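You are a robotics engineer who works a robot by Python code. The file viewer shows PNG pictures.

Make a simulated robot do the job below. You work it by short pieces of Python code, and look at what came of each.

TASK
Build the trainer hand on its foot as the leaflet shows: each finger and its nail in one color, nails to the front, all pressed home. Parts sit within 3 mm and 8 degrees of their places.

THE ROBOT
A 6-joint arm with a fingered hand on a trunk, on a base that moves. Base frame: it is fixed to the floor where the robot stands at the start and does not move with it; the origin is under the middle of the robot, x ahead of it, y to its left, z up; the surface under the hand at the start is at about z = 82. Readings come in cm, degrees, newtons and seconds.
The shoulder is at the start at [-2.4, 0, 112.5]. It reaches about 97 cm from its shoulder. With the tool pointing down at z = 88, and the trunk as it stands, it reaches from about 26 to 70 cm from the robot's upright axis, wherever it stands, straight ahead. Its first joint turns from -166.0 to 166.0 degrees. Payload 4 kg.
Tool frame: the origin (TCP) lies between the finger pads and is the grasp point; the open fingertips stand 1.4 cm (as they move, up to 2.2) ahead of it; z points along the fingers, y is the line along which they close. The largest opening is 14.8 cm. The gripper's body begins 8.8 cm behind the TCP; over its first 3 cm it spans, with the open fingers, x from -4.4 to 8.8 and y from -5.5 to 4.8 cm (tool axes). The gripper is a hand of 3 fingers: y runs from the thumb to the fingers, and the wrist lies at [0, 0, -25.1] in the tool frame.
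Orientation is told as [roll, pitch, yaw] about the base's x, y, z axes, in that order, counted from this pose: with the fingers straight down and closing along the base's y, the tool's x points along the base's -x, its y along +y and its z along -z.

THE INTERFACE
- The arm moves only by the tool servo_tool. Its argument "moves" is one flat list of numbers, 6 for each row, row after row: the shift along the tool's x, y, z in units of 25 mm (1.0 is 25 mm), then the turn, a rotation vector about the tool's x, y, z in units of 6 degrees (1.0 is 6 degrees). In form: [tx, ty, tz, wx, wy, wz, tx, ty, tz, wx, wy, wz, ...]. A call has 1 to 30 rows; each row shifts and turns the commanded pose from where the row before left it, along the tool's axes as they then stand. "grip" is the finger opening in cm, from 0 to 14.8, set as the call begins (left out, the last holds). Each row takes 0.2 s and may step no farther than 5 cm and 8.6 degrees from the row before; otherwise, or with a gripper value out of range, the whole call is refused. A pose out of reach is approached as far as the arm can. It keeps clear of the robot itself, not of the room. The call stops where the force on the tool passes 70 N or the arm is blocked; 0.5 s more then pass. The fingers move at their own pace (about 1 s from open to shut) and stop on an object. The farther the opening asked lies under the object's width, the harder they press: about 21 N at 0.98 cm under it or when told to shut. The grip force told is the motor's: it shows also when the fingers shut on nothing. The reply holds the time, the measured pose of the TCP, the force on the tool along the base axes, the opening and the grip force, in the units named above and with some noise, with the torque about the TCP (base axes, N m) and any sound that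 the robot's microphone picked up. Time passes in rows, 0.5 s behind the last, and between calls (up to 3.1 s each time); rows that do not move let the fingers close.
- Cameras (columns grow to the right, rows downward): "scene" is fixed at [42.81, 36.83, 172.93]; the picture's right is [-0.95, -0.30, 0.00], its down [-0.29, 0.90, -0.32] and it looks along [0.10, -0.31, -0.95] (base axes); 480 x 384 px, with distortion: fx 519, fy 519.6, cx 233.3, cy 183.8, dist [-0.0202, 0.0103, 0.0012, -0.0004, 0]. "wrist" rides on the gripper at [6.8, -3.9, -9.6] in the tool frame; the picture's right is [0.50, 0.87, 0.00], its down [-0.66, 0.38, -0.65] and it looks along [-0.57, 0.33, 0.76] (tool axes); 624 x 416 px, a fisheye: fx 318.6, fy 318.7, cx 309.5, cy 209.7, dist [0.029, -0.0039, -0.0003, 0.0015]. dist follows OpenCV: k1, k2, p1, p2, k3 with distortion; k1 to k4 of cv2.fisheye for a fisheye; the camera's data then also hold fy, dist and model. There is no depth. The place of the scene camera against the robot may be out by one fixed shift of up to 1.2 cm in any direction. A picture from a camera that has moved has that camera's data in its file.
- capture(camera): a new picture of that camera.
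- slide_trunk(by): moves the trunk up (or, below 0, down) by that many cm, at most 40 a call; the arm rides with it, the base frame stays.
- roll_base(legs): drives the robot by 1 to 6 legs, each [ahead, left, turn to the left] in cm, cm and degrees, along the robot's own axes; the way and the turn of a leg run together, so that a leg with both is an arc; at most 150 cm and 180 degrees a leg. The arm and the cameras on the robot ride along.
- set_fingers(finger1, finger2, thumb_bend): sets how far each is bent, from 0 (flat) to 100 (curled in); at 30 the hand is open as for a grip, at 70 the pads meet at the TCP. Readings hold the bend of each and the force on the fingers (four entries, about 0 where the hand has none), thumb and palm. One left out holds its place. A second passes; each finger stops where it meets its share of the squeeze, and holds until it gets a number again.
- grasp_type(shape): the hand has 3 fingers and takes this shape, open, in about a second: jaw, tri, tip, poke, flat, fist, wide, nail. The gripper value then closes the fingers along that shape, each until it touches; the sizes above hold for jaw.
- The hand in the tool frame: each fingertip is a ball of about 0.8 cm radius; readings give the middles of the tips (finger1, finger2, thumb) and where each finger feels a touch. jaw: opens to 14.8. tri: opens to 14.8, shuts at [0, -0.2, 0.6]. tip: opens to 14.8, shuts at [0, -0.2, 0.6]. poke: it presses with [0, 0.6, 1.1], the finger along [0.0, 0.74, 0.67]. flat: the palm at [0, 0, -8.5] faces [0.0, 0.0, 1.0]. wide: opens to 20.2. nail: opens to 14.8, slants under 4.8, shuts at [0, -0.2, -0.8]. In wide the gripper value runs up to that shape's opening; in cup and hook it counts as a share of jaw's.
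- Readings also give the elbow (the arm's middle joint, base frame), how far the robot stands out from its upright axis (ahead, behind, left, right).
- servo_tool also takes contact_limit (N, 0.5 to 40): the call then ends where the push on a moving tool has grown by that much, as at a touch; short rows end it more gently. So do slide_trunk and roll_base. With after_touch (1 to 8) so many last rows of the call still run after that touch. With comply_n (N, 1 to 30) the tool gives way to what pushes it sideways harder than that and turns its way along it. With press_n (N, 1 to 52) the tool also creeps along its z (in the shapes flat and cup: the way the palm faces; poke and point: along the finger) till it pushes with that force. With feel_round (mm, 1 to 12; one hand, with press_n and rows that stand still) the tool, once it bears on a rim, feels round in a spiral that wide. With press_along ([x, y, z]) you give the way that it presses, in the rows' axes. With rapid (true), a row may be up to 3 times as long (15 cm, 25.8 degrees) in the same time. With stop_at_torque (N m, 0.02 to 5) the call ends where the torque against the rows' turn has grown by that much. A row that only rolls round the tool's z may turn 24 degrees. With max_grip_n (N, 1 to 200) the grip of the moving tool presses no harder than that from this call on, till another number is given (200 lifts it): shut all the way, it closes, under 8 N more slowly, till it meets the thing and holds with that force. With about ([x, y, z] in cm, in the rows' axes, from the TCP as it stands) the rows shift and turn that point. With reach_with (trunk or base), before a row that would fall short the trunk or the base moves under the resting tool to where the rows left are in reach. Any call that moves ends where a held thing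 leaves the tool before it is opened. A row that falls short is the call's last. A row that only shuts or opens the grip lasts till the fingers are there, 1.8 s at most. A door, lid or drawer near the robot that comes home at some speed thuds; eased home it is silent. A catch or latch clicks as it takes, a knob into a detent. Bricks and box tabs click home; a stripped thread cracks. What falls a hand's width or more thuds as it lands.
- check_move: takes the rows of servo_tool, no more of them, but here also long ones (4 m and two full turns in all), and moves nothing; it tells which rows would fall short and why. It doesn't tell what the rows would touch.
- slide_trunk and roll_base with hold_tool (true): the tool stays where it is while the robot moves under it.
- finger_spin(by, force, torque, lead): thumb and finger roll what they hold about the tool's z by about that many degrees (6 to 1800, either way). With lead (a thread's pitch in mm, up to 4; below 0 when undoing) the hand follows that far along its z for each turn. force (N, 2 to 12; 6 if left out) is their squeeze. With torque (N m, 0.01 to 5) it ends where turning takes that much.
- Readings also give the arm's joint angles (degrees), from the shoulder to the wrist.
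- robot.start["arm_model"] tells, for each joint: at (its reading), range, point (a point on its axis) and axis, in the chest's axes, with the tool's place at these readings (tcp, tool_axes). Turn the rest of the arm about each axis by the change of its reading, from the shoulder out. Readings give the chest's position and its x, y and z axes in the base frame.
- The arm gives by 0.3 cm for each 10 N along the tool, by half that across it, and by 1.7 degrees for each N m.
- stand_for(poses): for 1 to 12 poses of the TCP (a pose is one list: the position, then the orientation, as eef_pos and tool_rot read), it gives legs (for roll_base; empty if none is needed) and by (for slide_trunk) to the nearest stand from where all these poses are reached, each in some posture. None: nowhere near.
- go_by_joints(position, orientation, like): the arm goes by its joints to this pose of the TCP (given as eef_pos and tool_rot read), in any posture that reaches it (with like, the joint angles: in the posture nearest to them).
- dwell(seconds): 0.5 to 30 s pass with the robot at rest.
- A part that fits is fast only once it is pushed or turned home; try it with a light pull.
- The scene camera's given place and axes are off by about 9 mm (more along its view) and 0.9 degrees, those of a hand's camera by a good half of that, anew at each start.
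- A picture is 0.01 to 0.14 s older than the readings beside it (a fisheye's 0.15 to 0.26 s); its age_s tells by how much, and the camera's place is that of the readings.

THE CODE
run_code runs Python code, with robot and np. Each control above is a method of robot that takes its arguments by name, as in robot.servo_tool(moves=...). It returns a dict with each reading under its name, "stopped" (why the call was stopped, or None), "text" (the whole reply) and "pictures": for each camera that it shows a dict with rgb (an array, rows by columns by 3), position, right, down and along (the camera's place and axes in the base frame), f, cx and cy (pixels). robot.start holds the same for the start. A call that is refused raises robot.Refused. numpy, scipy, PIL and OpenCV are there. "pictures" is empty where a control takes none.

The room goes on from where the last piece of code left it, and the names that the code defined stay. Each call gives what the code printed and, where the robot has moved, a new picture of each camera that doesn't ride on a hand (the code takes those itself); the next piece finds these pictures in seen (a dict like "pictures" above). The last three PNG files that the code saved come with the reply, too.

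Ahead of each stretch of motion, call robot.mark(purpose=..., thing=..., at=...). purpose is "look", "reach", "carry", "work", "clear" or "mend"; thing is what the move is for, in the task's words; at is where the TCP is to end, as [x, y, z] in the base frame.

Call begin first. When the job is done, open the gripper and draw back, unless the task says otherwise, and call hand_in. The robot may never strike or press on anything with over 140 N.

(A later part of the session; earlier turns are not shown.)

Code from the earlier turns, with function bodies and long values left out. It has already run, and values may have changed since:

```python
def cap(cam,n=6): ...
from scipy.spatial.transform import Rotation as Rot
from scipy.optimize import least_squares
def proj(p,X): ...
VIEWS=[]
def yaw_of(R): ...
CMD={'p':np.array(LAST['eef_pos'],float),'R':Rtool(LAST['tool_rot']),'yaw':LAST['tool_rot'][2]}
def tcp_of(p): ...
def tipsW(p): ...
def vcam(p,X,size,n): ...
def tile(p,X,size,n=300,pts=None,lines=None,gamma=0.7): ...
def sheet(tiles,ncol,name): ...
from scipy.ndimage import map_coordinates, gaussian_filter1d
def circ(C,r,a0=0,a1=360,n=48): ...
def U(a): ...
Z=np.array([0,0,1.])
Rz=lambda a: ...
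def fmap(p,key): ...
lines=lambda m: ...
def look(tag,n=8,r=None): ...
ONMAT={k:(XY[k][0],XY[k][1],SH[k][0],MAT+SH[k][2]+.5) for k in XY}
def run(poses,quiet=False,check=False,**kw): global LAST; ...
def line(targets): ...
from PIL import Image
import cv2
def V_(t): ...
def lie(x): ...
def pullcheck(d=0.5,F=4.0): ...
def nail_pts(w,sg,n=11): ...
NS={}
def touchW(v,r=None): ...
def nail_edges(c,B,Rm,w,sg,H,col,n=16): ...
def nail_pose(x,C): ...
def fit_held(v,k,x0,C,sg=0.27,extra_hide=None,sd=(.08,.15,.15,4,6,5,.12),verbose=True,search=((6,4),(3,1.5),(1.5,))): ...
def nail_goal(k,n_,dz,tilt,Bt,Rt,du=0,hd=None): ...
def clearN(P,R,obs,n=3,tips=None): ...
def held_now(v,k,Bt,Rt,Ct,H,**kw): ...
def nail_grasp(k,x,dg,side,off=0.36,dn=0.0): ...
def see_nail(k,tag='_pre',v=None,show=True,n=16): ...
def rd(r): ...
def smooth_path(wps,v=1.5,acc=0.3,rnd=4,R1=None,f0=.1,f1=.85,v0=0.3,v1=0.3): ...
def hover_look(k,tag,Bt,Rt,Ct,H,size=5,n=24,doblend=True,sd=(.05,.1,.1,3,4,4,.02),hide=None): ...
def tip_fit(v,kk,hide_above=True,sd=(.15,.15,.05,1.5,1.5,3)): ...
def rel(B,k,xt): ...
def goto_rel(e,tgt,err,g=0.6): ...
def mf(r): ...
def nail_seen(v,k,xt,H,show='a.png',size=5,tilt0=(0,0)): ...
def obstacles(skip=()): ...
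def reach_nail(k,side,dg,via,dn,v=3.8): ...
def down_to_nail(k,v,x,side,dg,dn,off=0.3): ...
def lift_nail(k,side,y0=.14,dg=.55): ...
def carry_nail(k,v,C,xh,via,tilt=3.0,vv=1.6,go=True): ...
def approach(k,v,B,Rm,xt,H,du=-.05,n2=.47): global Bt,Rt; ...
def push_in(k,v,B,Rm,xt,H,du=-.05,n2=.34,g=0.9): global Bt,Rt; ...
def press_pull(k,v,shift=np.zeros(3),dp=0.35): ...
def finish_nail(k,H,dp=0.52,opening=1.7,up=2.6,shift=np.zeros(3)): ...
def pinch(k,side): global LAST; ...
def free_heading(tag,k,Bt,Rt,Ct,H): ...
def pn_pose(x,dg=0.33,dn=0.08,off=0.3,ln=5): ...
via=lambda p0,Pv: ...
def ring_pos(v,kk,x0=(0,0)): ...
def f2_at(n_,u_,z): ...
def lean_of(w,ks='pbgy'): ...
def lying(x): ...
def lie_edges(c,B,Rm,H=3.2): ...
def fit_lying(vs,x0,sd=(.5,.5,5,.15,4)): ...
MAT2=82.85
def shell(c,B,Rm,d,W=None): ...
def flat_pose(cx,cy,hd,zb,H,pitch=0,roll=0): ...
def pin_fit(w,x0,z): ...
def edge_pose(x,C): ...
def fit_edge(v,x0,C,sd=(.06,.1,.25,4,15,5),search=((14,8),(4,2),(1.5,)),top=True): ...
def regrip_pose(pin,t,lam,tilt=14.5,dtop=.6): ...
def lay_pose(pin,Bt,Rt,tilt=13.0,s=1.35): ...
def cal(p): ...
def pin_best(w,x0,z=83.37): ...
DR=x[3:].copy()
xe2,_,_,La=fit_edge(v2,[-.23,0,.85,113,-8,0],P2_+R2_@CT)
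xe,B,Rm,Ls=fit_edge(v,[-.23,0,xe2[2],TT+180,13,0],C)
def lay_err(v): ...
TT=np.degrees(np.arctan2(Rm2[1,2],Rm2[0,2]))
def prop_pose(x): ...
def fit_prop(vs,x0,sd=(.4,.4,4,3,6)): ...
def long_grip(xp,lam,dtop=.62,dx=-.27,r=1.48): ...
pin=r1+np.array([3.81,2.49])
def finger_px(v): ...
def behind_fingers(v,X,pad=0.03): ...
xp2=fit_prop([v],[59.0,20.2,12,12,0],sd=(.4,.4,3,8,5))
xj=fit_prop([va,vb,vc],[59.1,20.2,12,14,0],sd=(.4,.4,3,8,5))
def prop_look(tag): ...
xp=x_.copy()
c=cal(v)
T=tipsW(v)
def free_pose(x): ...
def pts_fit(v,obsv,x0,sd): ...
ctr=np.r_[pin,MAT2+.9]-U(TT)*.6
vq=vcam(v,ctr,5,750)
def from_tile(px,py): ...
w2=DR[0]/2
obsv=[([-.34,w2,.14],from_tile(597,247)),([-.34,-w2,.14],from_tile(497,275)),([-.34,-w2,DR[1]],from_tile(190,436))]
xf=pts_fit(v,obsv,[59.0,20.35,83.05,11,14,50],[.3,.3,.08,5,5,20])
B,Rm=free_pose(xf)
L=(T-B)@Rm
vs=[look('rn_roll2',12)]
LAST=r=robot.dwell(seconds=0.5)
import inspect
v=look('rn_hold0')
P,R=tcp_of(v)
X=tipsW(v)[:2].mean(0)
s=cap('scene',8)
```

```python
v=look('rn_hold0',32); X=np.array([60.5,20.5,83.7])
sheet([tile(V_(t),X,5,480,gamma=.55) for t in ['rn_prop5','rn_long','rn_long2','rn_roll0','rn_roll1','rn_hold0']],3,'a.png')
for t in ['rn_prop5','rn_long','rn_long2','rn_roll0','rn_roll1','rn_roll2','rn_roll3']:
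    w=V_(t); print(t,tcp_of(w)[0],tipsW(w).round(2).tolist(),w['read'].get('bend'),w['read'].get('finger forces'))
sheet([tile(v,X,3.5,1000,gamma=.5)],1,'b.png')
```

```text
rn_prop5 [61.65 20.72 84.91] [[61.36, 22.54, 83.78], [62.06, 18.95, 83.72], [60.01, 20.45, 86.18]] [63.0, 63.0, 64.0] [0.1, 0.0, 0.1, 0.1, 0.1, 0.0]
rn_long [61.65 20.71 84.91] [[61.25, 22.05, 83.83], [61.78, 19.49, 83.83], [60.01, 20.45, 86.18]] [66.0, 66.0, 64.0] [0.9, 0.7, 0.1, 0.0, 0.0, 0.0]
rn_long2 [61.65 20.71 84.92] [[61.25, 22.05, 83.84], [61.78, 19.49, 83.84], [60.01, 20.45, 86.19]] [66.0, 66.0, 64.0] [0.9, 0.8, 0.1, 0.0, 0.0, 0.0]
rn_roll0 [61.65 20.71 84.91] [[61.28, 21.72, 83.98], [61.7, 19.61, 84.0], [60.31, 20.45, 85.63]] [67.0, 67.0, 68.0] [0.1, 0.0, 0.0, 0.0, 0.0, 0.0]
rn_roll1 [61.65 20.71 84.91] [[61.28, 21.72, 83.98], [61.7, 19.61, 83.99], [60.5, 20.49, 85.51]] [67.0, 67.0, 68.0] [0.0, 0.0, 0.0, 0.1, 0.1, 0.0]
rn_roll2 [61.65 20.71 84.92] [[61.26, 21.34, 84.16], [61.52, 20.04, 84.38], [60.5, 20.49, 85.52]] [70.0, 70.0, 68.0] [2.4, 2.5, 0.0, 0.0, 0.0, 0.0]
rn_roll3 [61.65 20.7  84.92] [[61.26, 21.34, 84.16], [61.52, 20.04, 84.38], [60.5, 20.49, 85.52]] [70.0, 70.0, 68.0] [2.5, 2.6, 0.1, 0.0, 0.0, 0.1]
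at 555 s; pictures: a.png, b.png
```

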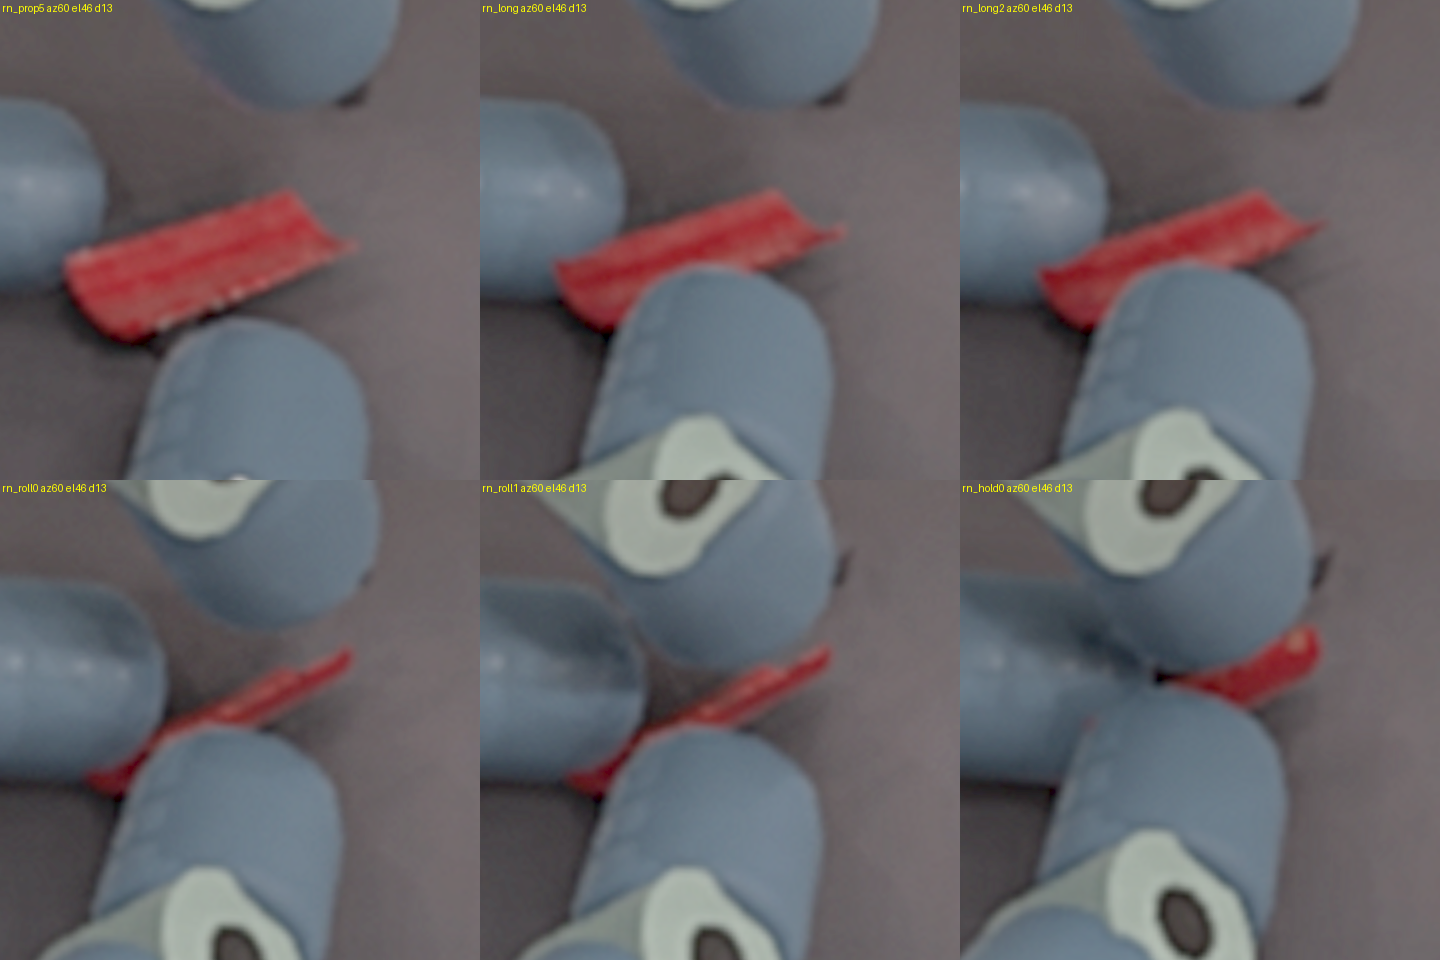

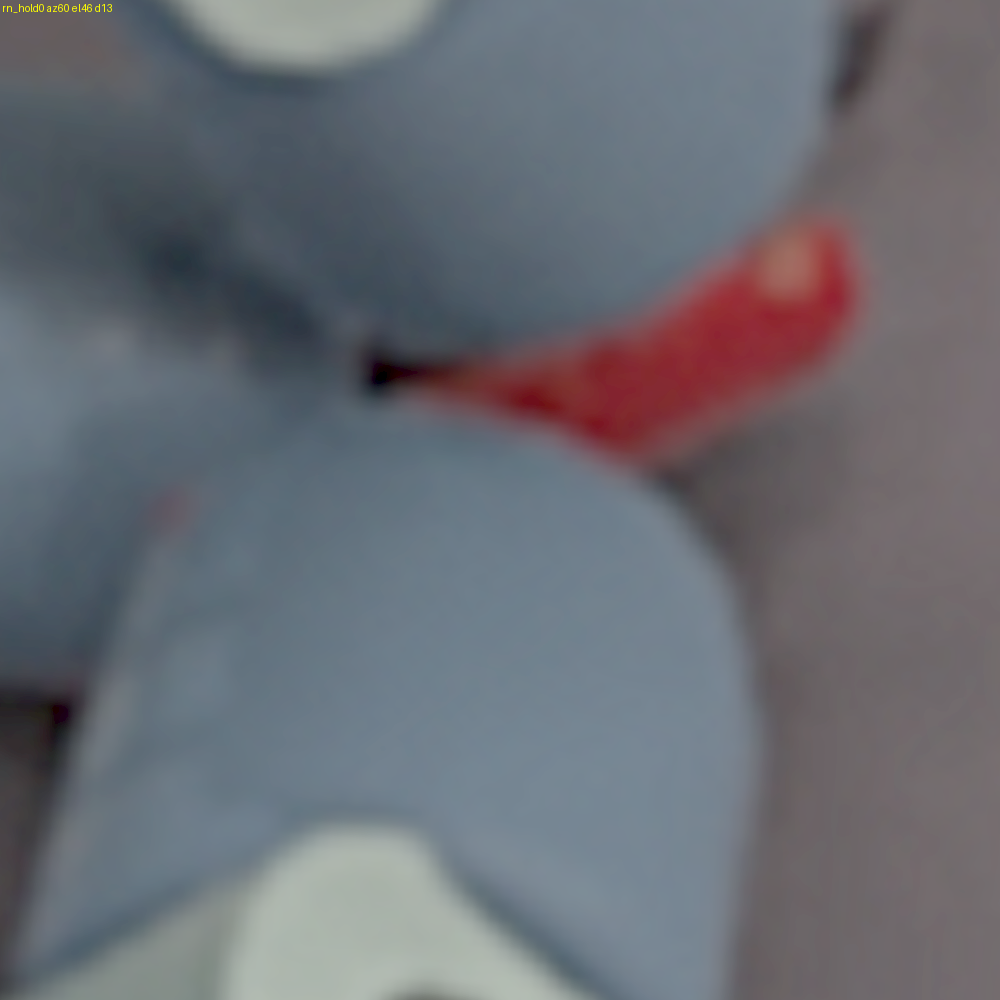

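```python
for w in VIEWS:
    if w['tag'] in ('gn_lift','yn_lift','bn_lift','pn_lift','rn_lift','rn_grip','rn_roll2','rn_roll3'):
        r=w['read']; T=np.array(r['fingertips']); print(w['tag'],r['clock'],T.tolist(),r['finger forces'],r.get('touch'),'d12 %.2f d2t %.2f'%(np.linalg.norm(T[0]-T[1]),np.linalg.norm(T[1]-T[2])))
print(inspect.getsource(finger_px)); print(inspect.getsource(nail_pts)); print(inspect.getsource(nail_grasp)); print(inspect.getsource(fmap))
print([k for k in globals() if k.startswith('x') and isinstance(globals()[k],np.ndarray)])
```

```text
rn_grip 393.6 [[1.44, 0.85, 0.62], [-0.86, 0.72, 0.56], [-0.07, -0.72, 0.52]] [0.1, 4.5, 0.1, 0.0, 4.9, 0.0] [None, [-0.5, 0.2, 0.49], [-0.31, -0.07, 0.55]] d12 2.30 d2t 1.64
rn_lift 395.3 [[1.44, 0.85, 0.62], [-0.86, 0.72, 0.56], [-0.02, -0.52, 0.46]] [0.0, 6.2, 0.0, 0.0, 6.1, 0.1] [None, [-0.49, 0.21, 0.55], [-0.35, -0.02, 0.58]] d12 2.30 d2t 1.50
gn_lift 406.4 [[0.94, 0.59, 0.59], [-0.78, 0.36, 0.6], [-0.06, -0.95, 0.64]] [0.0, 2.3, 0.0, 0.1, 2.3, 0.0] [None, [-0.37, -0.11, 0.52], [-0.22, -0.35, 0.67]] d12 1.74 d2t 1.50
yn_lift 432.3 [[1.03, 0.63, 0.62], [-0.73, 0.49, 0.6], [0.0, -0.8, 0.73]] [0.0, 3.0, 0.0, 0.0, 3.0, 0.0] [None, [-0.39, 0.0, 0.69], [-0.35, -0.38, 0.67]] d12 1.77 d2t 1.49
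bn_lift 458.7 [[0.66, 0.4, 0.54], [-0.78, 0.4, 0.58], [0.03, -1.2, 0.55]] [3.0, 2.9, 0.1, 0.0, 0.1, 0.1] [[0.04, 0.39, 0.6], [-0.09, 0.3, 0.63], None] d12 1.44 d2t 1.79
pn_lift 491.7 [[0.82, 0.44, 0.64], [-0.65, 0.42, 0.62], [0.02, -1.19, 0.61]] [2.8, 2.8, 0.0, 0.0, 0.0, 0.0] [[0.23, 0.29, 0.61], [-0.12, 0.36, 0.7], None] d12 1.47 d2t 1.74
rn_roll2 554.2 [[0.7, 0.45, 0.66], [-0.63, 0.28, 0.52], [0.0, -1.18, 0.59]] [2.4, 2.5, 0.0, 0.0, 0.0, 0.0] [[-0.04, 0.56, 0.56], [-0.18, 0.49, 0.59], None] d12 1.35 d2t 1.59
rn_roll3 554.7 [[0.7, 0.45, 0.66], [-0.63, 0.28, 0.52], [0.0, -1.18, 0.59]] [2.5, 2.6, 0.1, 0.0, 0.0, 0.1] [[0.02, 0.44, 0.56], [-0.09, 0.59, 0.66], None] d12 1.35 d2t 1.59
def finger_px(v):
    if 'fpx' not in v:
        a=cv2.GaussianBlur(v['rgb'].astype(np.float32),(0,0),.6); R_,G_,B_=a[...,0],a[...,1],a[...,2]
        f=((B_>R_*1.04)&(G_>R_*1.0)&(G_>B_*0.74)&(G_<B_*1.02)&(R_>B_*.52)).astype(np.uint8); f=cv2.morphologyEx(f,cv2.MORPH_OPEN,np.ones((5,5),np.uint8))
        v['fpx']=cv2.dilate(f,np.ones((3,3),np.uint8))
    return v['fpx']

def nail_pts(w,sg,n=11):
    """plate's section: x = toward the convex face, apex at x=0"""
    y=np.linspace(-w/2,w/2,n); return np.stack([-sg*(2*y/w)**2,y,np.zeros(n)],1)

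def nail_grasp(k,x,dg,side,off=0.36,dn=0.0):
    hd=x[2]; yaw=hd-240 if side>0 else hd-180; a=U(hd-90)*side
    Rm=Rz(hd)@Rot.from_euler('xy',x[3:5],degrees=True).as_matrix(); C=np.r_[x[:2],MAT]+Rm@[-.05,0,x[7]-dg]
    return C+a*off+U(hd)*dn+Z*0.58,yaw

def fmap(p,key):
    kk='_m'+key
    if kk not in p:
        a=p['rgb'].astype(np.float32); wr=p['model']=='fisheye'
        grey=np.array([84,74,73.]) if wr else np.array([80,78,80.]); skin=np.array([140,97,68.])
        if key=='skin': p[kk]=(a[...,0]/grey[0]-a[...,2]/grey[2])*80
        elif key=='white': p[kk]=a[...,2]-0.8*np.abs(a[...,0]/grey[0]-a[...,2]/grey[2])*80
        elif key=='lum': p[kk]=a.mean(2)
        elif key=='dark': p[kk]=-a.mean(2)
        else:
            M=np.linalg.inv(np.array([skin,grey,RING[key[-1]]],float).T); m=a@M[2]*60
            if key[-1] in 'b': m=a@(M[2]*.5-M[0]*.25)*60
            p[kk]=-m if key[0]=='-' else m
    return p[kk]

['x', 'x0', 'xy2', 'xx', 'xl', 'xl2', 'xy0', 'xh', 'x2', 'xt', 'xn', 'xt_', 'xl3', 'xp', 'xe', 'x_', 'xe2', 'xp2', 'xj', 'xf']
at 555 s; pictures: none, as the robot has not moved
```

```python
print(xp,xp2,xj,xf,xe,xe2)
def shell_mesh(d,nu=13,nz=2):
    w,H,sg,rb=d; y=np.linspace(-.5,.5,nu)*w; q=(2*y/w)**2
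    lo=np.c_[-sg*q,y,rb*q**2]; hi=np.c_[-sg*q,y,np.full(nu,H)]
    return lo,hi
def render(vq,B,Rm,d,th=0.04):
    n=vq['rgb'].shape[0]; m=np.zeros((n,n),np.uint8); lo,hi=shell_mesh(d)
    for o in (-th,0,th):
        a=proj(vq,(lo+[o,0,0])@Rm.T+B); b=proj(vq,(hi+[o,0,0])@Rm.T+B)
        for i in range(len(a)-1): cv2.fillConvexPoly(m,np.round(np.array([a[i],a[i+1],b[i+1],b[i]])*16).astype(np.int32),255,cv2.LINE_AA,4)
    return m/255.
v=V_('rn_hold0'); X=np.array([60.5,20.5,83.7]); vq=vcam(v,X,3.5,1000); c=cal(v)
def ray(px,py):
    d=vq['along']+vq['right']*(px-vq['cx'])/vq['f']+vq['down']*(py-vq['cy'])/vq['f']; return d/np.linalg.norm(d)
T=tipsW(v); mid=T[:2].mean(0); print('mid',mid,proj(vq,mid),proj(vq,T))
def dray(Pt,px,py):
    return (proj(vq,Pt)[0]-np.array([px,py]))/15
def resid(x,useP=1.0):
    B,Rm=free_pose(x); w,H,sg,rb=DR; f=lambda L:B+Rm@np.array(L)
    up=1 if (Rm@[0,1,0])[2]>0 else -1
    o=list(dray(f([-sg,up*w/2,H]),172,508))+list(dray(f([-sg,-up*w/2,H]),65,712))
    lo,hi=shell_mesh(DR,41); a=proj(vq,lo@Rm.T+B); b=proj(vq,hi@Rm.T+B)
    allp=np.r_[a,b]
    # lower silhouette line through (640,465),(820,372)
    n=np.array([93,180.]); n/=np.linalg.norm(n)
    for pt in ((660,455),(800,382)):
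        dd=[]
        for i in range(len(a)):
            t=(pt[0]-a[i,0])/(b[i,0]-a[i,0]); dd.append(a[i,1]+t*(b[i,1]-a[i,1])-pt[1])
        o.append(max(dd)/10)
    o.append((a[:,0].max()-862)/10); o.append((a[:,1].min()-218)/20)
    g=Rm.T@(mid-B); o.append(useP*(g[0]+sg*(2*g[1]/w)**2)/.08)
    return np.array(o)
for roll in (60,80,100,-60,-80,-100):
    s=least_squares(resid,[58.8,20.1,83.3,15,17,roll]); B,Rm=free_pose(s.x); g=Rm.T@(mid-B)
    print(s.x.round(2),round(s.cost,2),'grip in nail',g.round(2),'normal',Rm[:,0].round(2),'lowest',(np.r_[shell_mesh(DR)]@Rm.T+B)[:,2].min().round(2))
```

```text
[59.08 20.3  10.23 16.24  9.65] [59.13 20.19 14.19 15.94  2.68] [59.2  20.23 11.17 17.12  2.43] [58.92 19.94 83.02 18.16 12.44 44.73] [ -0.31   0.01   0.82 189.25   8.8   -1.  ] [ -0.25  -0.01   0.82 112.31  -9.89  -1.16]
mid [61.39 20.69 84.27] [[292. 512.]] [[421.56 649.92]
 [167.56 379.54]
 [497.87 102.58]]
[58.78 20.07 83.21 14.05 11.01 70.32] 0.42 grip in nail [-0.21  0.49  2.83] normal [-0.17  0.93 -0.33] lowest 82.78
[58.78 20.07 83.21 14.05 11.01 70.32] 0.42 grip in nail [-0.21  0.49  2.83] normal [-0.17  0.93 -0.33] lowest 82.78
[58.78 20.07 83.21 14.05 11.01 70.32] 0.42 grip in nail [-0.21  0.49  2.83] normal [-0.17  0.93 -0.33] lowest 82.78
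[  59.23   20.1    84.02   14.85   14.74 -108.63] 2.23 grip in nail [-0.12  0.3   2.23] normal [ 0.16 -0.94  0.31] lowest 83.38
[  59.23   20.1    84.02   14.85   14.74 -108.63] 2.23 grip in nail [-0.12  0.3   2.23] normal [ 0.16 -0.94  0.31] lowest 83.38
[  59.23   20.1    84.02   14.85   14.74 -108.63] 2.23 grip in nail [-0.12  0.3   2.23] normal [ 0.16 -0.94  0.31] lowest 83.38
at 555 s; pictures: none, as the robot has not moved
```

```python
for t in ['rn_prop2','rn_prop3','rn_prop4','rn_prop5','rn_long','rn_long2','rn_roll0','rn_roll1','rn_roll2','rn_roll3']:
    r=V_(t)['read']; print(t,r['clock'],r['contact_force'],r.get('mean force'),r['ft_torque'],r.get('touch'),r['opening'])
r=robot.capture(camera='wrist'); print([k for k in r.keys()]); print(r['text'][:600])
s=least_squares(resid,[58.8,20.1,83.3,15,17,70]); xr=s.x; B,Rm=free_pose(xr)
lo,hi=shell_mesh(DR); Ls=[lo@Rm.T+B,hi@Rm.T+B,np.array([lo[0],hi[0]])@Rm.T+B,np.array([lo[-1],hi[-1]])@Rm.T+B,circ(np.r_[pin,83.37],.29,0,360,30)]
sheet([tile(v,X,3.5,900,gamma=.5,lines=Ls,pts=np.r_[T,[mid]])],1,'a.png')
```

```text
rn_prop2 545.3 [-1.1, -0.4, 0.4] [0.22, -0.1, -0.2] [-0.02, 0.0, -0.03] None 2.56
rn_prop3 545.8 [0.8, -0.3, -0.5] [-0.46, 0.0, -0.28] [0.0, 0.03, 0.0] None 2.06
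rn_prop4 547.3 [-0.8, 0.0, -0.3] [0.07, 0.3, 0.09] [0.01, -0.01, -0.01] None 2.47
rn_prop5 548.7 [0.2, -0.2, 0.0] [-0.11, 0.14, -0.34] [-0.02, -0.01, -0.01] None 2.47
rn_long 550.6 [0.4, 0.5, 0.3] [0.02, -0.08, 0.2] [-0.01, -0.01, 0.0] [[0.62, 0.68, 0.57], [-0.55, 0.97, 0.74], None] 1.54
rn_long2 551.2 [-0.3, -0.6, -0.4] [-0.06, -0.33, -0.25] [0.0, -0.04, -0.02] [[0.55, 0.59, 0.6], [-0.65, 1.0, 0.85], None] 1.52
rn_roll0 552.5 [0.4, -0.2, 0.2] [-0.03, 0.1, 0.26] [0.02, -0.02, -0.02] None 0.86
rn_roll1 553.1 [0.3, -0.5, 0.2] [-0.23, 0.01, -0.1] [0.0, -0.01, -0.02] None 0.66
rn_roll2 554.2 [-0.9, -0.7, 0.3] [-0.01, 0.11, -0.07] [-0.01, -0.02, 0.02] [[-0.04, 0.56, 0.56], [-0.18, 0.49, 0.59], None] 0.26
rn_roll3 554.7 [0.3, -0.7, -0.6] [-0.19, -0.24, -0.44] [0.02, -0.02, 0.0] [[0.02, 0.44, 0.56], [-0.09, 0.59, 0.66], None] 0.29
['stopped', 'text', 'taken', 'pictures']
taken
at 555 s; pictures: a.png
```

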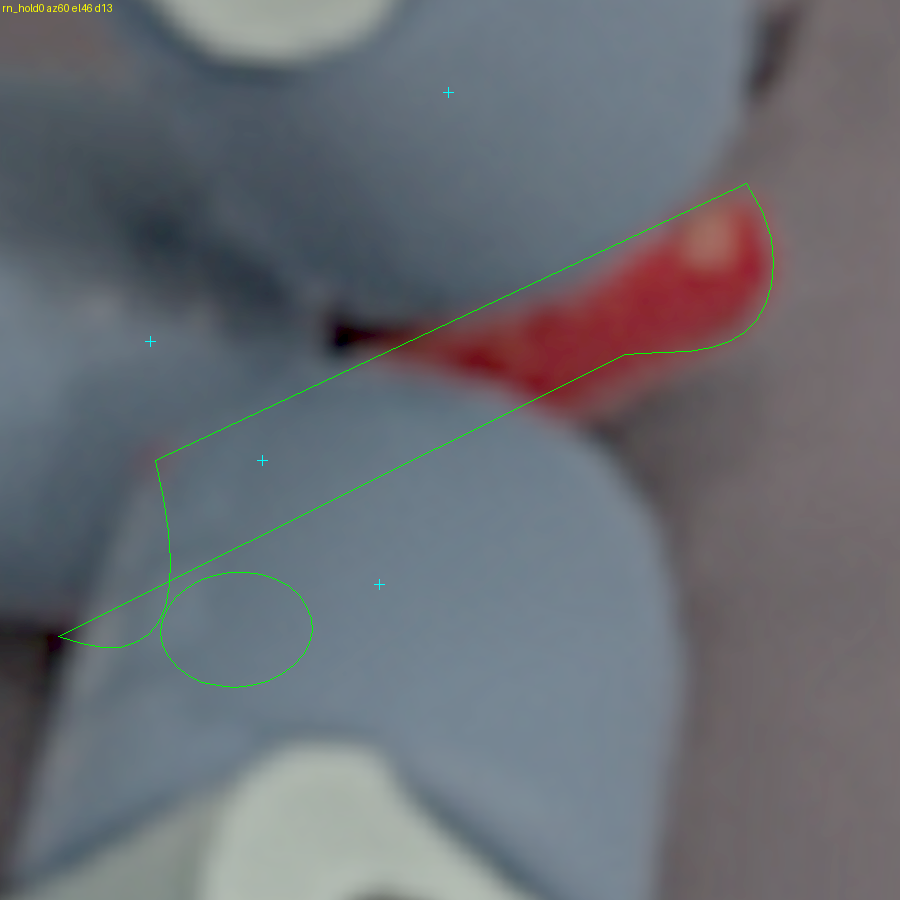

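```python
robot.mark(purpose='mend',thing='red nail',at=[66.25,13.2,86.5])
v0=V_('rn_hold0'); p=CMD['p']+Z*0.3
r=run(line([(p,CMD['R'],0.15)])+[(p,CMD['R'])]*3,quiet=True); rd(r)
v1=look('rn_l1',32); print(tcp_of(v1)[0])
def crop(w,box=(270,150,350,230),sc=8,g=.55):
    a=w['rgb'].astype(np.float32); a=a+1.0*(a-cv2.GaussianBlur(a,(0,0),1.3)); a=(255*np.clip(a/255,0,1)**g).astype(np.uint8)
    return np.array(Image.fromarray(a).crop(box).resize(((box[2]-box[0])*sc,(box[3]-box[1])*sc),Image.BICUBIC))
sheet([crop(v0,(275,155,355,245)),crop(v1,(275,155,355,245))],2,'a.png')
```

```text
t 555.8 bend [70.0, 70.0, 68.0] ff [2.4, 2.5, 0.0] tips [[0.7, 0.45, 0.66], [-0.73, 0.46, 0.65], [0.0, -1.18, 0.59]] touch [[0.19, 0.44, 0.56], [-0.12, 0.58, 0.62], -] [0.17, 0.05, 0.16] None
[61.59 20.67 85.19]
at 556 s; pictures: scene, a.png
```

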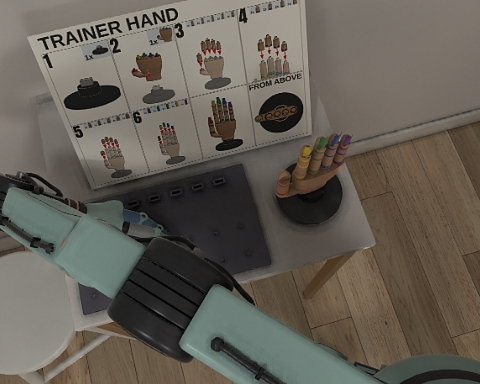

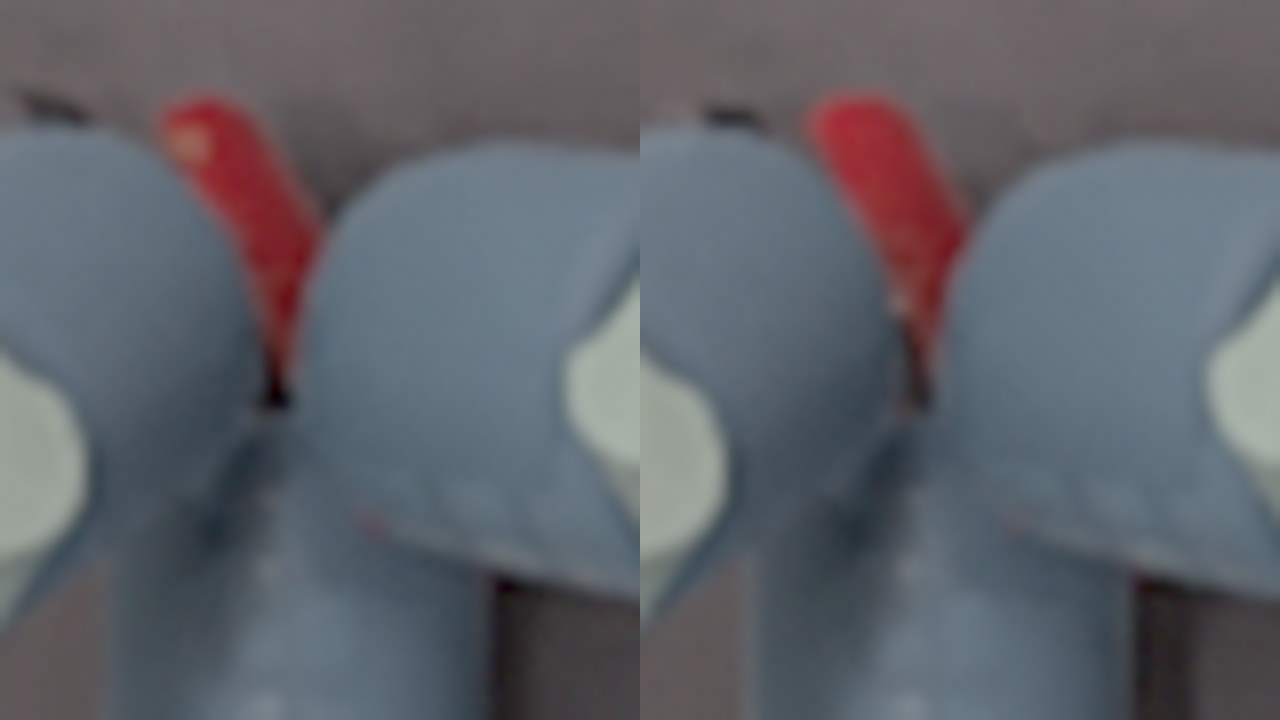

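```python
def vis(w,X):
    c=cal(w); uv=proj(c,X)[0]; d=np.linalg.norm(X-c['position'])
    if not(10<uv[0]<614 and 10<uv[1]<406): return None
    m=finger_px(w); u,v_=int(uv[0]),int(uv[1]); rr=int(318/d*1.0)
    return d,m[max(v_-rr,0):v_+rr,max(u-rr,0):u+rr].mean()
t_empty={'rn':396,'gn':407,'yn':433,'bn':459,'pn':492}
cands=[]
for k in ('rn','gn','yn','bn','pn'):
    X=np.r_[NS[k][:2],83.55]
    for w in VIEWS:
        if w.get('model')!='fisheye' or w['read'].get('clock',0)<t_empty[k]-1.2: continue
        q=vis(w,X)
        if q and q[0]<17 and q[1]<.25: cands.append((k,w['tag'],round(q[0],1),round(q[1],2),w))
print([c[:4] for c in cands])
sel=sorted(cands,key=lambda c:c[2]+c[3]*10)[:12]
sheet([tile(c[4],np.r_[NS[c[0]][:2],83.45],3.2,360,gamma=.45) for c in sel],4,'a.png')
print([c[:2] for c in sel])
```

```text
[('rn', 'rn_lift', np.float64(16.6), np.float64(0.0)), ('rn', 'rn_lift2', np.float64(16.6), np.float64(0.0)), ('rn', 'gn_pre', np.float64(15.8), np.float64(0.0)), ('rn', 'gn_pre', np.float64(15.8), np.float64(0.0)), ('rn', 'gn_at', np.float64(14.2), np.float64(0.0)), ('rn', 'gn_grip', np.float64(14.2), np.float64(0.0)), ('rn', 'gn_grip', np.float64(14.2), np.float64(0.0)), ('rn', 'gn_l0', np.float64(14.5), np.float64(0.0)), ('rn', 'gn_l1', np.float64(14.5), np.float64(0.0)), ('rn', 'gn_l2', np.float64(14.5), np.float64(0.0)), ('rn', 'gn_lift', np.float64(15.6), np.float64(0.0)), ('rn', 'bn_pre', np.float64(16.3), np.float64(0.0)), ('rn', 'bn_at', np.float64(14.5), np.float64(0.0)), ('rn', 'bn_grip', np.float64(14.7), np.float64(0.0)), ('rn', 'bn_lift', np.float64(16.1), np.float64(0.0)), ('rn', 'pn_pre', np.float64(15.4), np.float64(0.0)), ('rn', 'pn_at', np.float64(13.4), np.float64(0.0)), ('rn', 'pn_grip', np.float64(13.6), np.float64(0.0)), ('rn', 'pn_lift',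 np.float64(15.1), np.float64(0.0)), ('rn', 'rn_overpin', np.float64(13.6), np.float64(0.0)), ('gn', 'gn_lift', np.float64(16.3), np.float64(0.14)), ('gn', 'bn_at', np.float64(16.0), np.float64(0.0)), ('gn', 'bn_grip', np.float64(16.2), np.float64(0.0)), ('gn', 'pn_pre', np.float64(15.8), np.float64(0.0)), ('gn', 'pn_at', np.float64(13.7), np.float64(0.0)), ('gn', 'pn_grip', np.float64(13.9), np.float64(0.0)), ('gn', 'pn_lift', np.float64(15.3), np.float64(0.0)), ('yn', 'yn_lift', np.float64(16.4), np.float64(0.11)), ('bn', 'bn_lift', np.float64(16.3), np.float64(0.06)), ('bn', 'rn_overpin', np.float64(16.8), np.float64(0.03)), ('bn', 'rn_onpin', np.float64(16.8), np.float64(0.18)), ('pn', 'pn_lift', np.float64(16.0), np.float64(0.12)), ('pn', 'rn_overpin', np.float64(15.0), np.float64(0.0)), ('pn', 'rn_overpin2', np.float64(15.3), np.float64(0.0)), ('pn', 'rn_onpin', np.float64(15.0), np.float64(0.0)), ('pn', 'rn_laid0', np.float64(15.0), np.float64(0.0))]
[('rn', 'pn_at'), ('rn', 'pn_grip'), ('rn', 'rn_overpin'), ('gn', 'pn_at'), ('gn', 'pn_grip'), ('rn', 'gn_at'), ('rn', 'gn_grip'), ('rn', 'gn_grip'), ('rn', 'gn_l0'), ('rn', 'gn_l1'), ('rn', 'gn_l2'), ('rn', 'bn_at')]
at 556 s; pictures: a.png
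```

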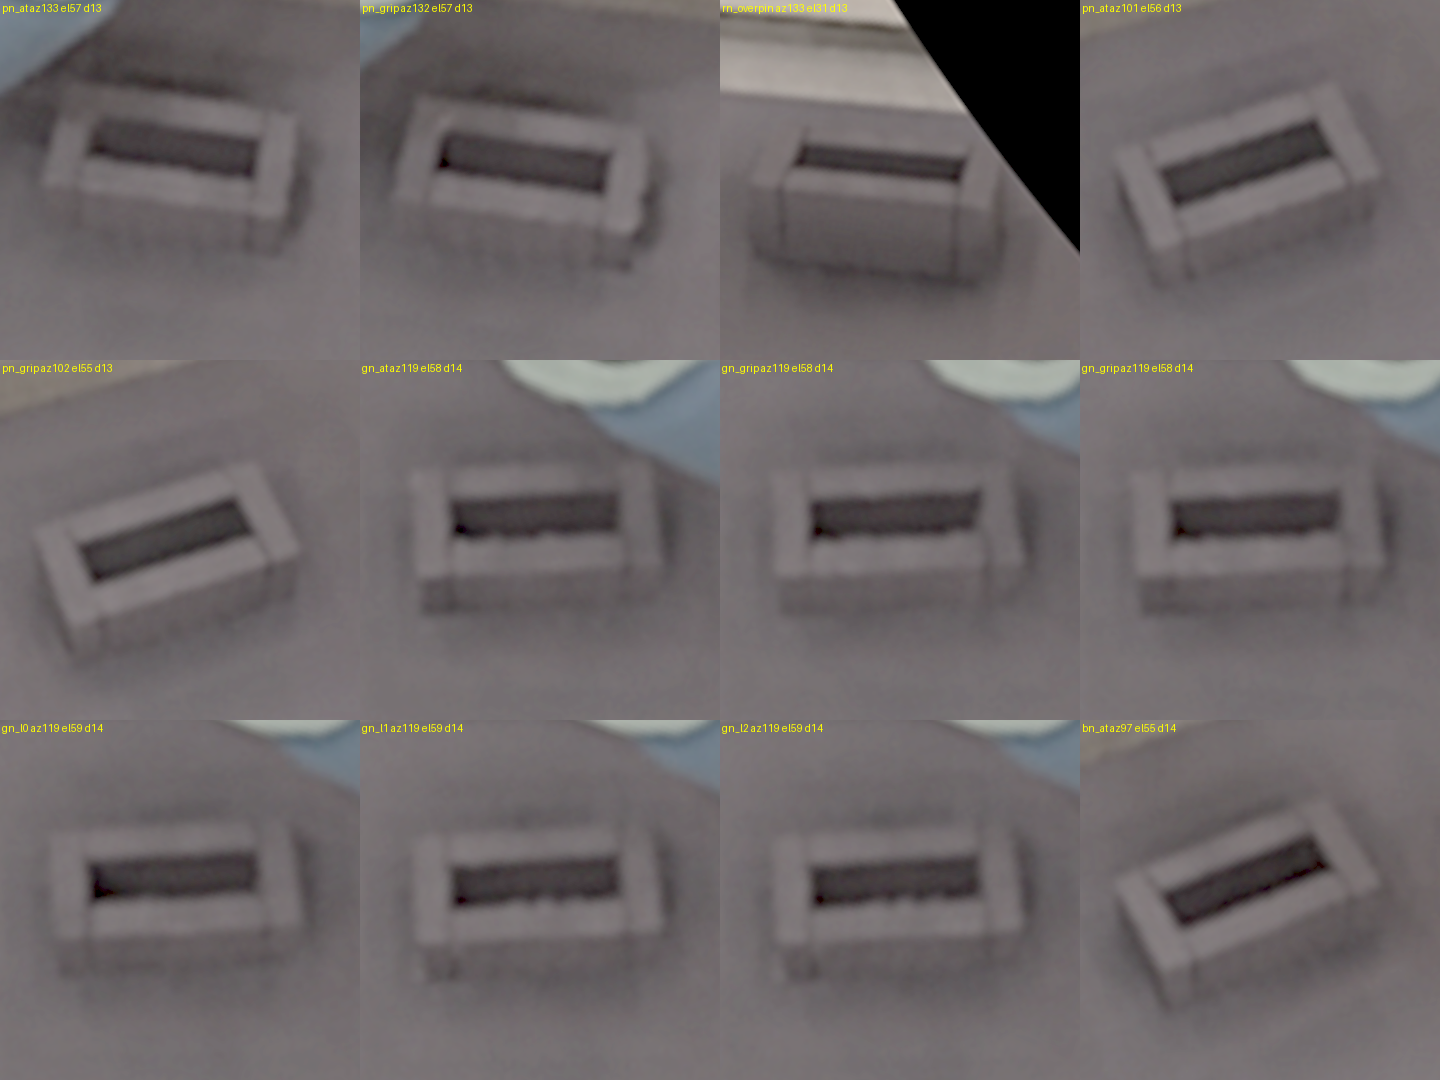

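```python
def red_contour(w,X,size=3.0,n=300):
    q=vcam(dict(w,model=w['model']),X,size,n); a=q['rgb'].astype(np.float32); a=cv2.GaussianBlur(a,(0,0),2)
    red=a[...,0]-1.12*(a[...,1]+a[...,2])/2; fing=(a[...,2]>a[...,0]*1.03)
    lev=np.percentile(red[red>20],60)*.5; m=(red>lev).astype(np.uint8)
    cs,_=cv2.findContours(m,cv2.RETR_EXTERNAL,cv2.CHAIN_APPROX_NONE); C_=max(cs,key=len)[:,0].astype(float)
    C_=gaussian_filter1d(C_,3,axis=0,mode='wrap'); t=np.roll(C_,-4,0)-np.roll(C_,4,0); t/=np.linalg.norm(t,axis=1,keepdims=True); N=np.c_[t[:,1],-t[:,0]]
    if ((C_-C_.mean(0))*N).sum()<0: N=-N
    C_+=.5*N; df=cv2.distanceTransform((~fing).astype(np.uint8),cv2.DIST_L2,3)
    o=C_+N*8; ok=df[np.clip(o[:,1].astype(int),0,n-1),np.clip(o[:,0].astype(int),0,n-1)]>8
    return q,C_[ok][::4],N[ok][::4]
def tool_nail(x,base):
    Bt0,Rt0=base; Rn=Rot.from_rotvec(np.radians(x[3:6])).as_matrix(); c0=np.array([0,.42,.6])
    return c0+Rn@(Bt0-c0)+x[:3],Rn@Rt0
def fit_red(w,base,sd=(.05,.08,.08,4,4,5),corners=None,show=None,size=3.0,ground=None):
    P,R=tcp_of(w); Bt0,Rt0=base; q,C_,N=red_contour(w,P+R@(Bt0+Rt0@[-.15,0,.6]),size); lo,hi=shell_mesh(DR,31); M=np.r_[lo,hi]; sc=300/size
    def res(x):
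        Bt_,Rt_=tool_nail(x,base); B=P+R@Bt_; Rm=R@Rt_; uv=proj(q,M@Rm.T+B)
        e=((N@uv.T).max(1)+0.02*sc-(N*C_).sum(1))/(0.03*sc)*np.sqrt(6/len(N)); o=[e,x/np.array(sd)]
        g=Rt_.T@(np.array([0,.42,.6])-Bt_); o.append([(g[0]+DR[2]*(2*g[1]/DR[0])**2)/.06])
        if corners is not None:
            for L,px in corners: o.append((proj(cal(w),B+Rm@np.array(L))[0]-px)/1.5)
        if ground is not None: o.append([((M@Rm.T+B)[:,2].min()-ground)/.06])
        return np.concatenate(o)
    s=least_squares(res,np.zeros(6),loss='soft_l1'); Bt_,Rt_=tool_nail(s.x,base); B=P+R@Bt_; Rm=R@Rt_
    print('d',s.x.round(2),'cost %.1f'%s.cost,'Bt',Bt_,'grip',Rt_.T@(np.array([0,.42,.6])-Bt_),'n',len(N))
    Ls=[lo@Rm.T+B,hi@Rm.T+B]+[np.array([lo[i],hi[i]])@Rm.T+B for i in (0,15,30)]
    if show: sheet([tile(w,B+Rm@[0,0,.8],4.5,700,gamma=.5),tile(w,B+Rm@[0,0,.8],4.5,700,gamma=.5,lines=Ls)],2,show)
    return (Bt_,Rt_),Ls
v0=V_('rn_hold0'); P,R=tcp_of(v0); B,Rm=free_pose(xr); base0=((B-P)@R,R.T@Rm); print(base0)
up=1 if (Rm@[0,1,0])[2]>0 else -1; print('up',up)
cn=[([-DR[2],up*DR[0]/2,DR[1]],np.array([275+372/8-.5,155+524/8-.5])),([-DR[2],-up*DR[0]/2,DR[1]],np.array([275+497/8-.5,155+577/8-.5]))]
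b0,_=fit_red(v0,base0,sd=(.2,.2,.2,8,8,10),corners=cn,ground=MAT2)
b1,_=fit_red(v1,b0,corners=cn,show='a.png')
print(b1[1])
```

```text
(array([-0.08, -0.36,  3.38]), array([[ 0.94,  0.32,  0.05],
       [ 0.27, -0.86,  0.42],
       [ 0.18, -0.39, -0.9 ]]))
up 1
d [-0.06 -0.04  0.   -0.87 -0.57  2.42] cost 26.6 Bt [-0.13 -0.35  3.39] grip [-0.16  0.41  2.86] n 29
d [-0.02 -0.02  0.02 -2.86  0.56  1.6 ] cost 21.5 Bt [-0.1  -0.24  3.44] grip [-0.15  0.41  2.88] n 32
[[ 0.92  0.38  0.03]
 [ 0.35 -0.86  0.37]
 [ 0.16 -0.33 -0.93]]
at 556 s; pictures: a.png
```

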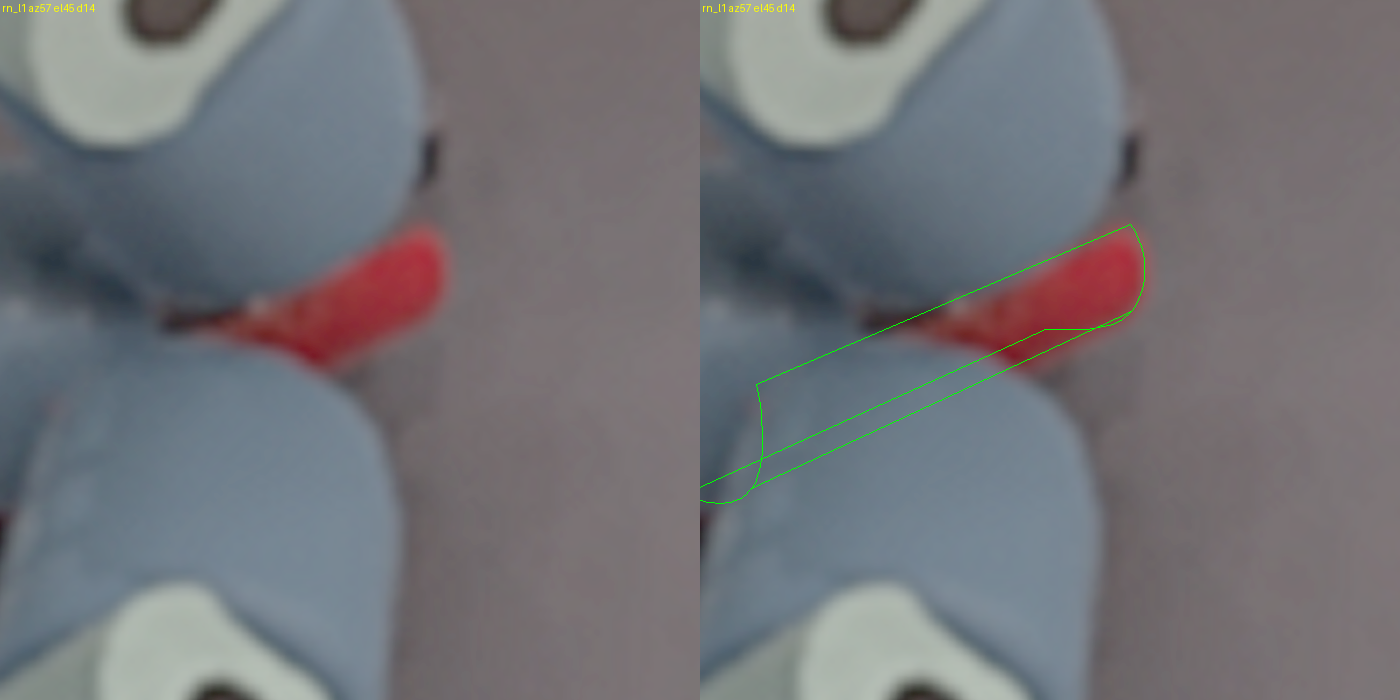

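```python
from scipy.optimize import minimize
def sil(c,B,Rm,box,sg_px=1.3,ss=6,d=None):
    d=DR if d is None else d
    x0,y0,x1,y1=box; m=np.zeros(((y1-y0)*ss,(x1-x0)*ss),np.uint8); lo,hi=shell_mesh(d,9)
    for o in (-.03,.03):
        a=(proj(c,(lo+[o,0,0])@Rm.T+B)-[x0-.5,y0-.5])*ss-.5; b=(proj(c,(hi+[o,0,0])@Rm.T+B)-[x0-.5,y0-.5])*ss-.5
        for i in range(len(a)-1): cv2.fillConvexPoly(m,np.round(np.array([a[i],a[i+1],b[i+1],b[i]])*16).astype(np.int32),255,cv2.LINE_AA,4)
    m=cv2.resize(m.astype(np.float32)/255,(x1-x0,y1-y0),interpolation=cv2.INTER_AREA); return cv2.GaussianBlur(m,(0,0),sg_px)
def fit_sil(w,base,sd=(.05,.08,.08,4,4,5),corners=None,show=None,ground=None,box=(284,158,326,196),wgt=1.5,hide=None,verbose=True):
    P,R=tcp_of(w); c=cal(w); x0,y0,x1,y1=box; a=w['rgb'].astype(np.float32)[y0:y1,x0:x1]
    red=a[...,0]-1.13*(a[...,1]+a[...,2])/2; ok=finger_px(w)[y0:y1,x0:x1]==0
    ok=cv2.erode(ok.astype(np.uint8),np.ones((3,3),np.uint8))>0
    if hide is not None: ok&=~hide
    yy,xx=np.mgrid[0:y1-y0,0:x1-x0]/30.; lo,hi=shell_mesh(DR,31); M=np.r_[lo,hi]
    def res(x,ret=False):
        Bt_,Rt_=tool_nail(x,base); B=P+R@Bt_; Rm=R@Rt_; m=sil(c,B,Rm,box,1.45)
        A=np.stack([m,m*xx,m*yy,1-m],-1); k=np.linalg.lstsq(A[ok],red[ok],rcond=None)[0]; e=(A@k-red)*ok
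        if ret: return red*ok,(A@k)*ok
        o=[e[ok]/5/wgt/3,x/np.array(sd)]; g=Rt_.T@(np.array([0,.42,.6])-Bt_); o.append([(g[0]+DR[2]*(2*g[1]/DR[0])**2)/.06])
        if corners is not None:
            for L,px in corners: o.append((proj(c,B+Rm@np.array(L))[0]-px)/1.5)
        if ground is not None: o.append([((M@Rm.T+B)[:,2].min()-ground)/.06])
        return np.concatenate(o)
    st=np.array([.015,.015,.015,.4,.4,1.0]); jac=lambda x:np.stack([(res(x+st*e)-res(x-st*e))/(2*st[i]) for i,e in enumerate(np.eye(6))],1)
    s=least_squares(res,np.zeros(6),jac=jac,x_scale=st,max_nfev=30); Bt_,Rt_=tool_nail(s.x,base); B=P+R@Bt_; Rm=R@Rt_
    if verbose: print('d',s.x.round(2),'cost %.1f'%s.cost,'Bt',Bt_,'grip',Rt_.T@(np.array([0,.42,.6])-Bt_),'sd',np.sqrt(np.diag(np.linalg.inv(s.jac.T@s.jac))).round(2))
    Ls=[lo@Rm.T+B,hi@Rm.T+B]+[np.array([lo[i],hi[i]])@Rm.T+B for i in (0,15,30)]
    if show:
        u,m=res(s.x,True); Image.fromarray(np.clip(np.hstack([u,m,(u-m)+50])*2.2,0,255).astype(np.uint8)).resize((3*(x1-x0)*10,(y1-y0)*10),Image.NEAREST).save('b.png')
        sheet([tile(w,B+Rm@[0,0,.8],4.5,700,gamma=.5),tile(w,B+Rm@[0,0,.8],4.5,700,gamma=.5,lines=Ls)],2,show)
    return (Bt_,Rt_),Ls
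b0,_=fit_sil(v0,base0,sd=(.2,.2,.2,8,8,10),corners=cn,ground=MAT2)
b1,_=fit_sil(v1,b0,corners=cn,show='a.png'); print(b1[1])
def hold_goal(k,n_,du,dz,side_tilt,front_tilt,b,hd=None):
    """pose of the tool that puts the nail's belly foot n_ in front of the slot's middle, dz above the mat"""
    hd=NS[k][2] if hd is None else hd; Rd=Rz(hd)@Rot.from_euler('xy',[side_tilt,front_tilt],degrees=True).as_matrix(); Rg=Rd@b[1].T
    return np.r_[HC[k][:2],MAT2]+U(hd)*n_+U(hd-90)*du+Z*dz-Rg@b[0],Rg
HC={k:np.array(ONMAT[k+'h'][:2]) for k in ('gn','rn','pn','bn','yn')}
for k in ('rn','pn','bn','yn'):
    for st in (-8,0,8):
        Pg,Rg=hold_goal(k,.17,0,.05,st,0,b1); print(k,st,Pg,yaw_of(Rg),'lean %.0f toward %.0f'%(np.degrees(np.arccos(-Rg[2,2])),np.degrees(np.arctan2(-Rg[1,2],-Rg[0,2]))),clearN(Pg,Rg,obstacles(),3))
```

```text
d [-0.01  0.08  0.08  0.23 -4.9   9.63] cost 12.0 Bt [-0.19 -0.3   3.45] grip [-0.27  0.53  2.88] sd [0.03 0.04 0.05 1.13 0.93 1.7 ]
d [-0.    0.01  0.04 -1.63  0.91 -1.93] cost 6.2 Bt [-0.18 -0.21  3.51] grip [-0.28  0.55  2.92] sd [0.03 0.03 0.05 0.97 0.76 1.26]
[[ 0.88  0.46  0.06]
 [ 0.4  -0.82  0.41]
 [ 0.24 -0.34 -0.91]]
rn -8 [58.48  7.71 86.01] [ 31.29  -0.35 -30.54] lean 31 toward -121 [('gnh', 0.54), ('rnh', 0.85), ('mat', 0.92)]
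rn 0 [58.86  7.94 86.19] [ 24.21   3.38 -30.72] lean 24 toward -113 [('rnh', 0.85), ('gnh', 0.96), ('mat', 1.2)]
rn 8 [59.26  8.19 86.31] [ 17.07   7.05 -31.37] lean 18 toward -100 [('rnh', 0.89), ('gnh', 1.36), ('mat', 1.44)]
pn -8 [61.96  9.75 86.01] [ 31.29  -0.35 -29.33] lean 31 toward -120 [('rnh', 0.66), ('pnh', 0.85), ('mat', 0.92)]
pn 0 [62.34  9.99 86.19] [ 24.21   3.38 -29.51] lean 24 toward -112 [('pnh', 0.85), ('rnh', 1.07), ('mat', 1.2)]
pn 8 [62.73 10.25 86.31] [ 17.07   7.05 -30.16] lean 18 toward -98 [('pnh', 0.89), ('mat', 1.44), ('rnh', 1.46)]
bn -8 [65.21 12.   86.01] [ 31.29  -0.35 -29.31] lean 31 toward -120 [('pnh', 0.55), ('bnh', 0.85), ('mat', 0.92)]
bn 0 [65.59 12.24 86.19] [ 24.21   3.38 -29.5 ] lean 24 toward -112 [('bnh', 0.85), ('pnh', 0.96), ('mat', 1.2)]
bn 8 [65.98 12.5  86.31] [ 17.07   7.05 -30.15] lean 18 toward -98 [('bnh', 0.89), ('pnh', 1.35), ('mat', 1.44)]
yn -8 [68.55 14.34 86.01] [ 31.29  -0.35 -28.4 ] lean 31 toward -119 [('bnh', 0.61), ('ynh', 0.85), ('mat', 0.92)]
yn 0 [68.92 14.59 86.19] [ 24.21   3.38 -28.58] lean 24 toward -111 [('ynh', 0.85), ('bnh', 1.03), ('mat', 1.2)]
yn 8 [69.31 14.85 86.31] [ 17.07   7.05 -29.23] lean 18 toward -97 [('ynh', 0.89), ('bnh', 1.43), ('mat', 1.44)]
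at 556 s; pictures: b.png, a.png
```

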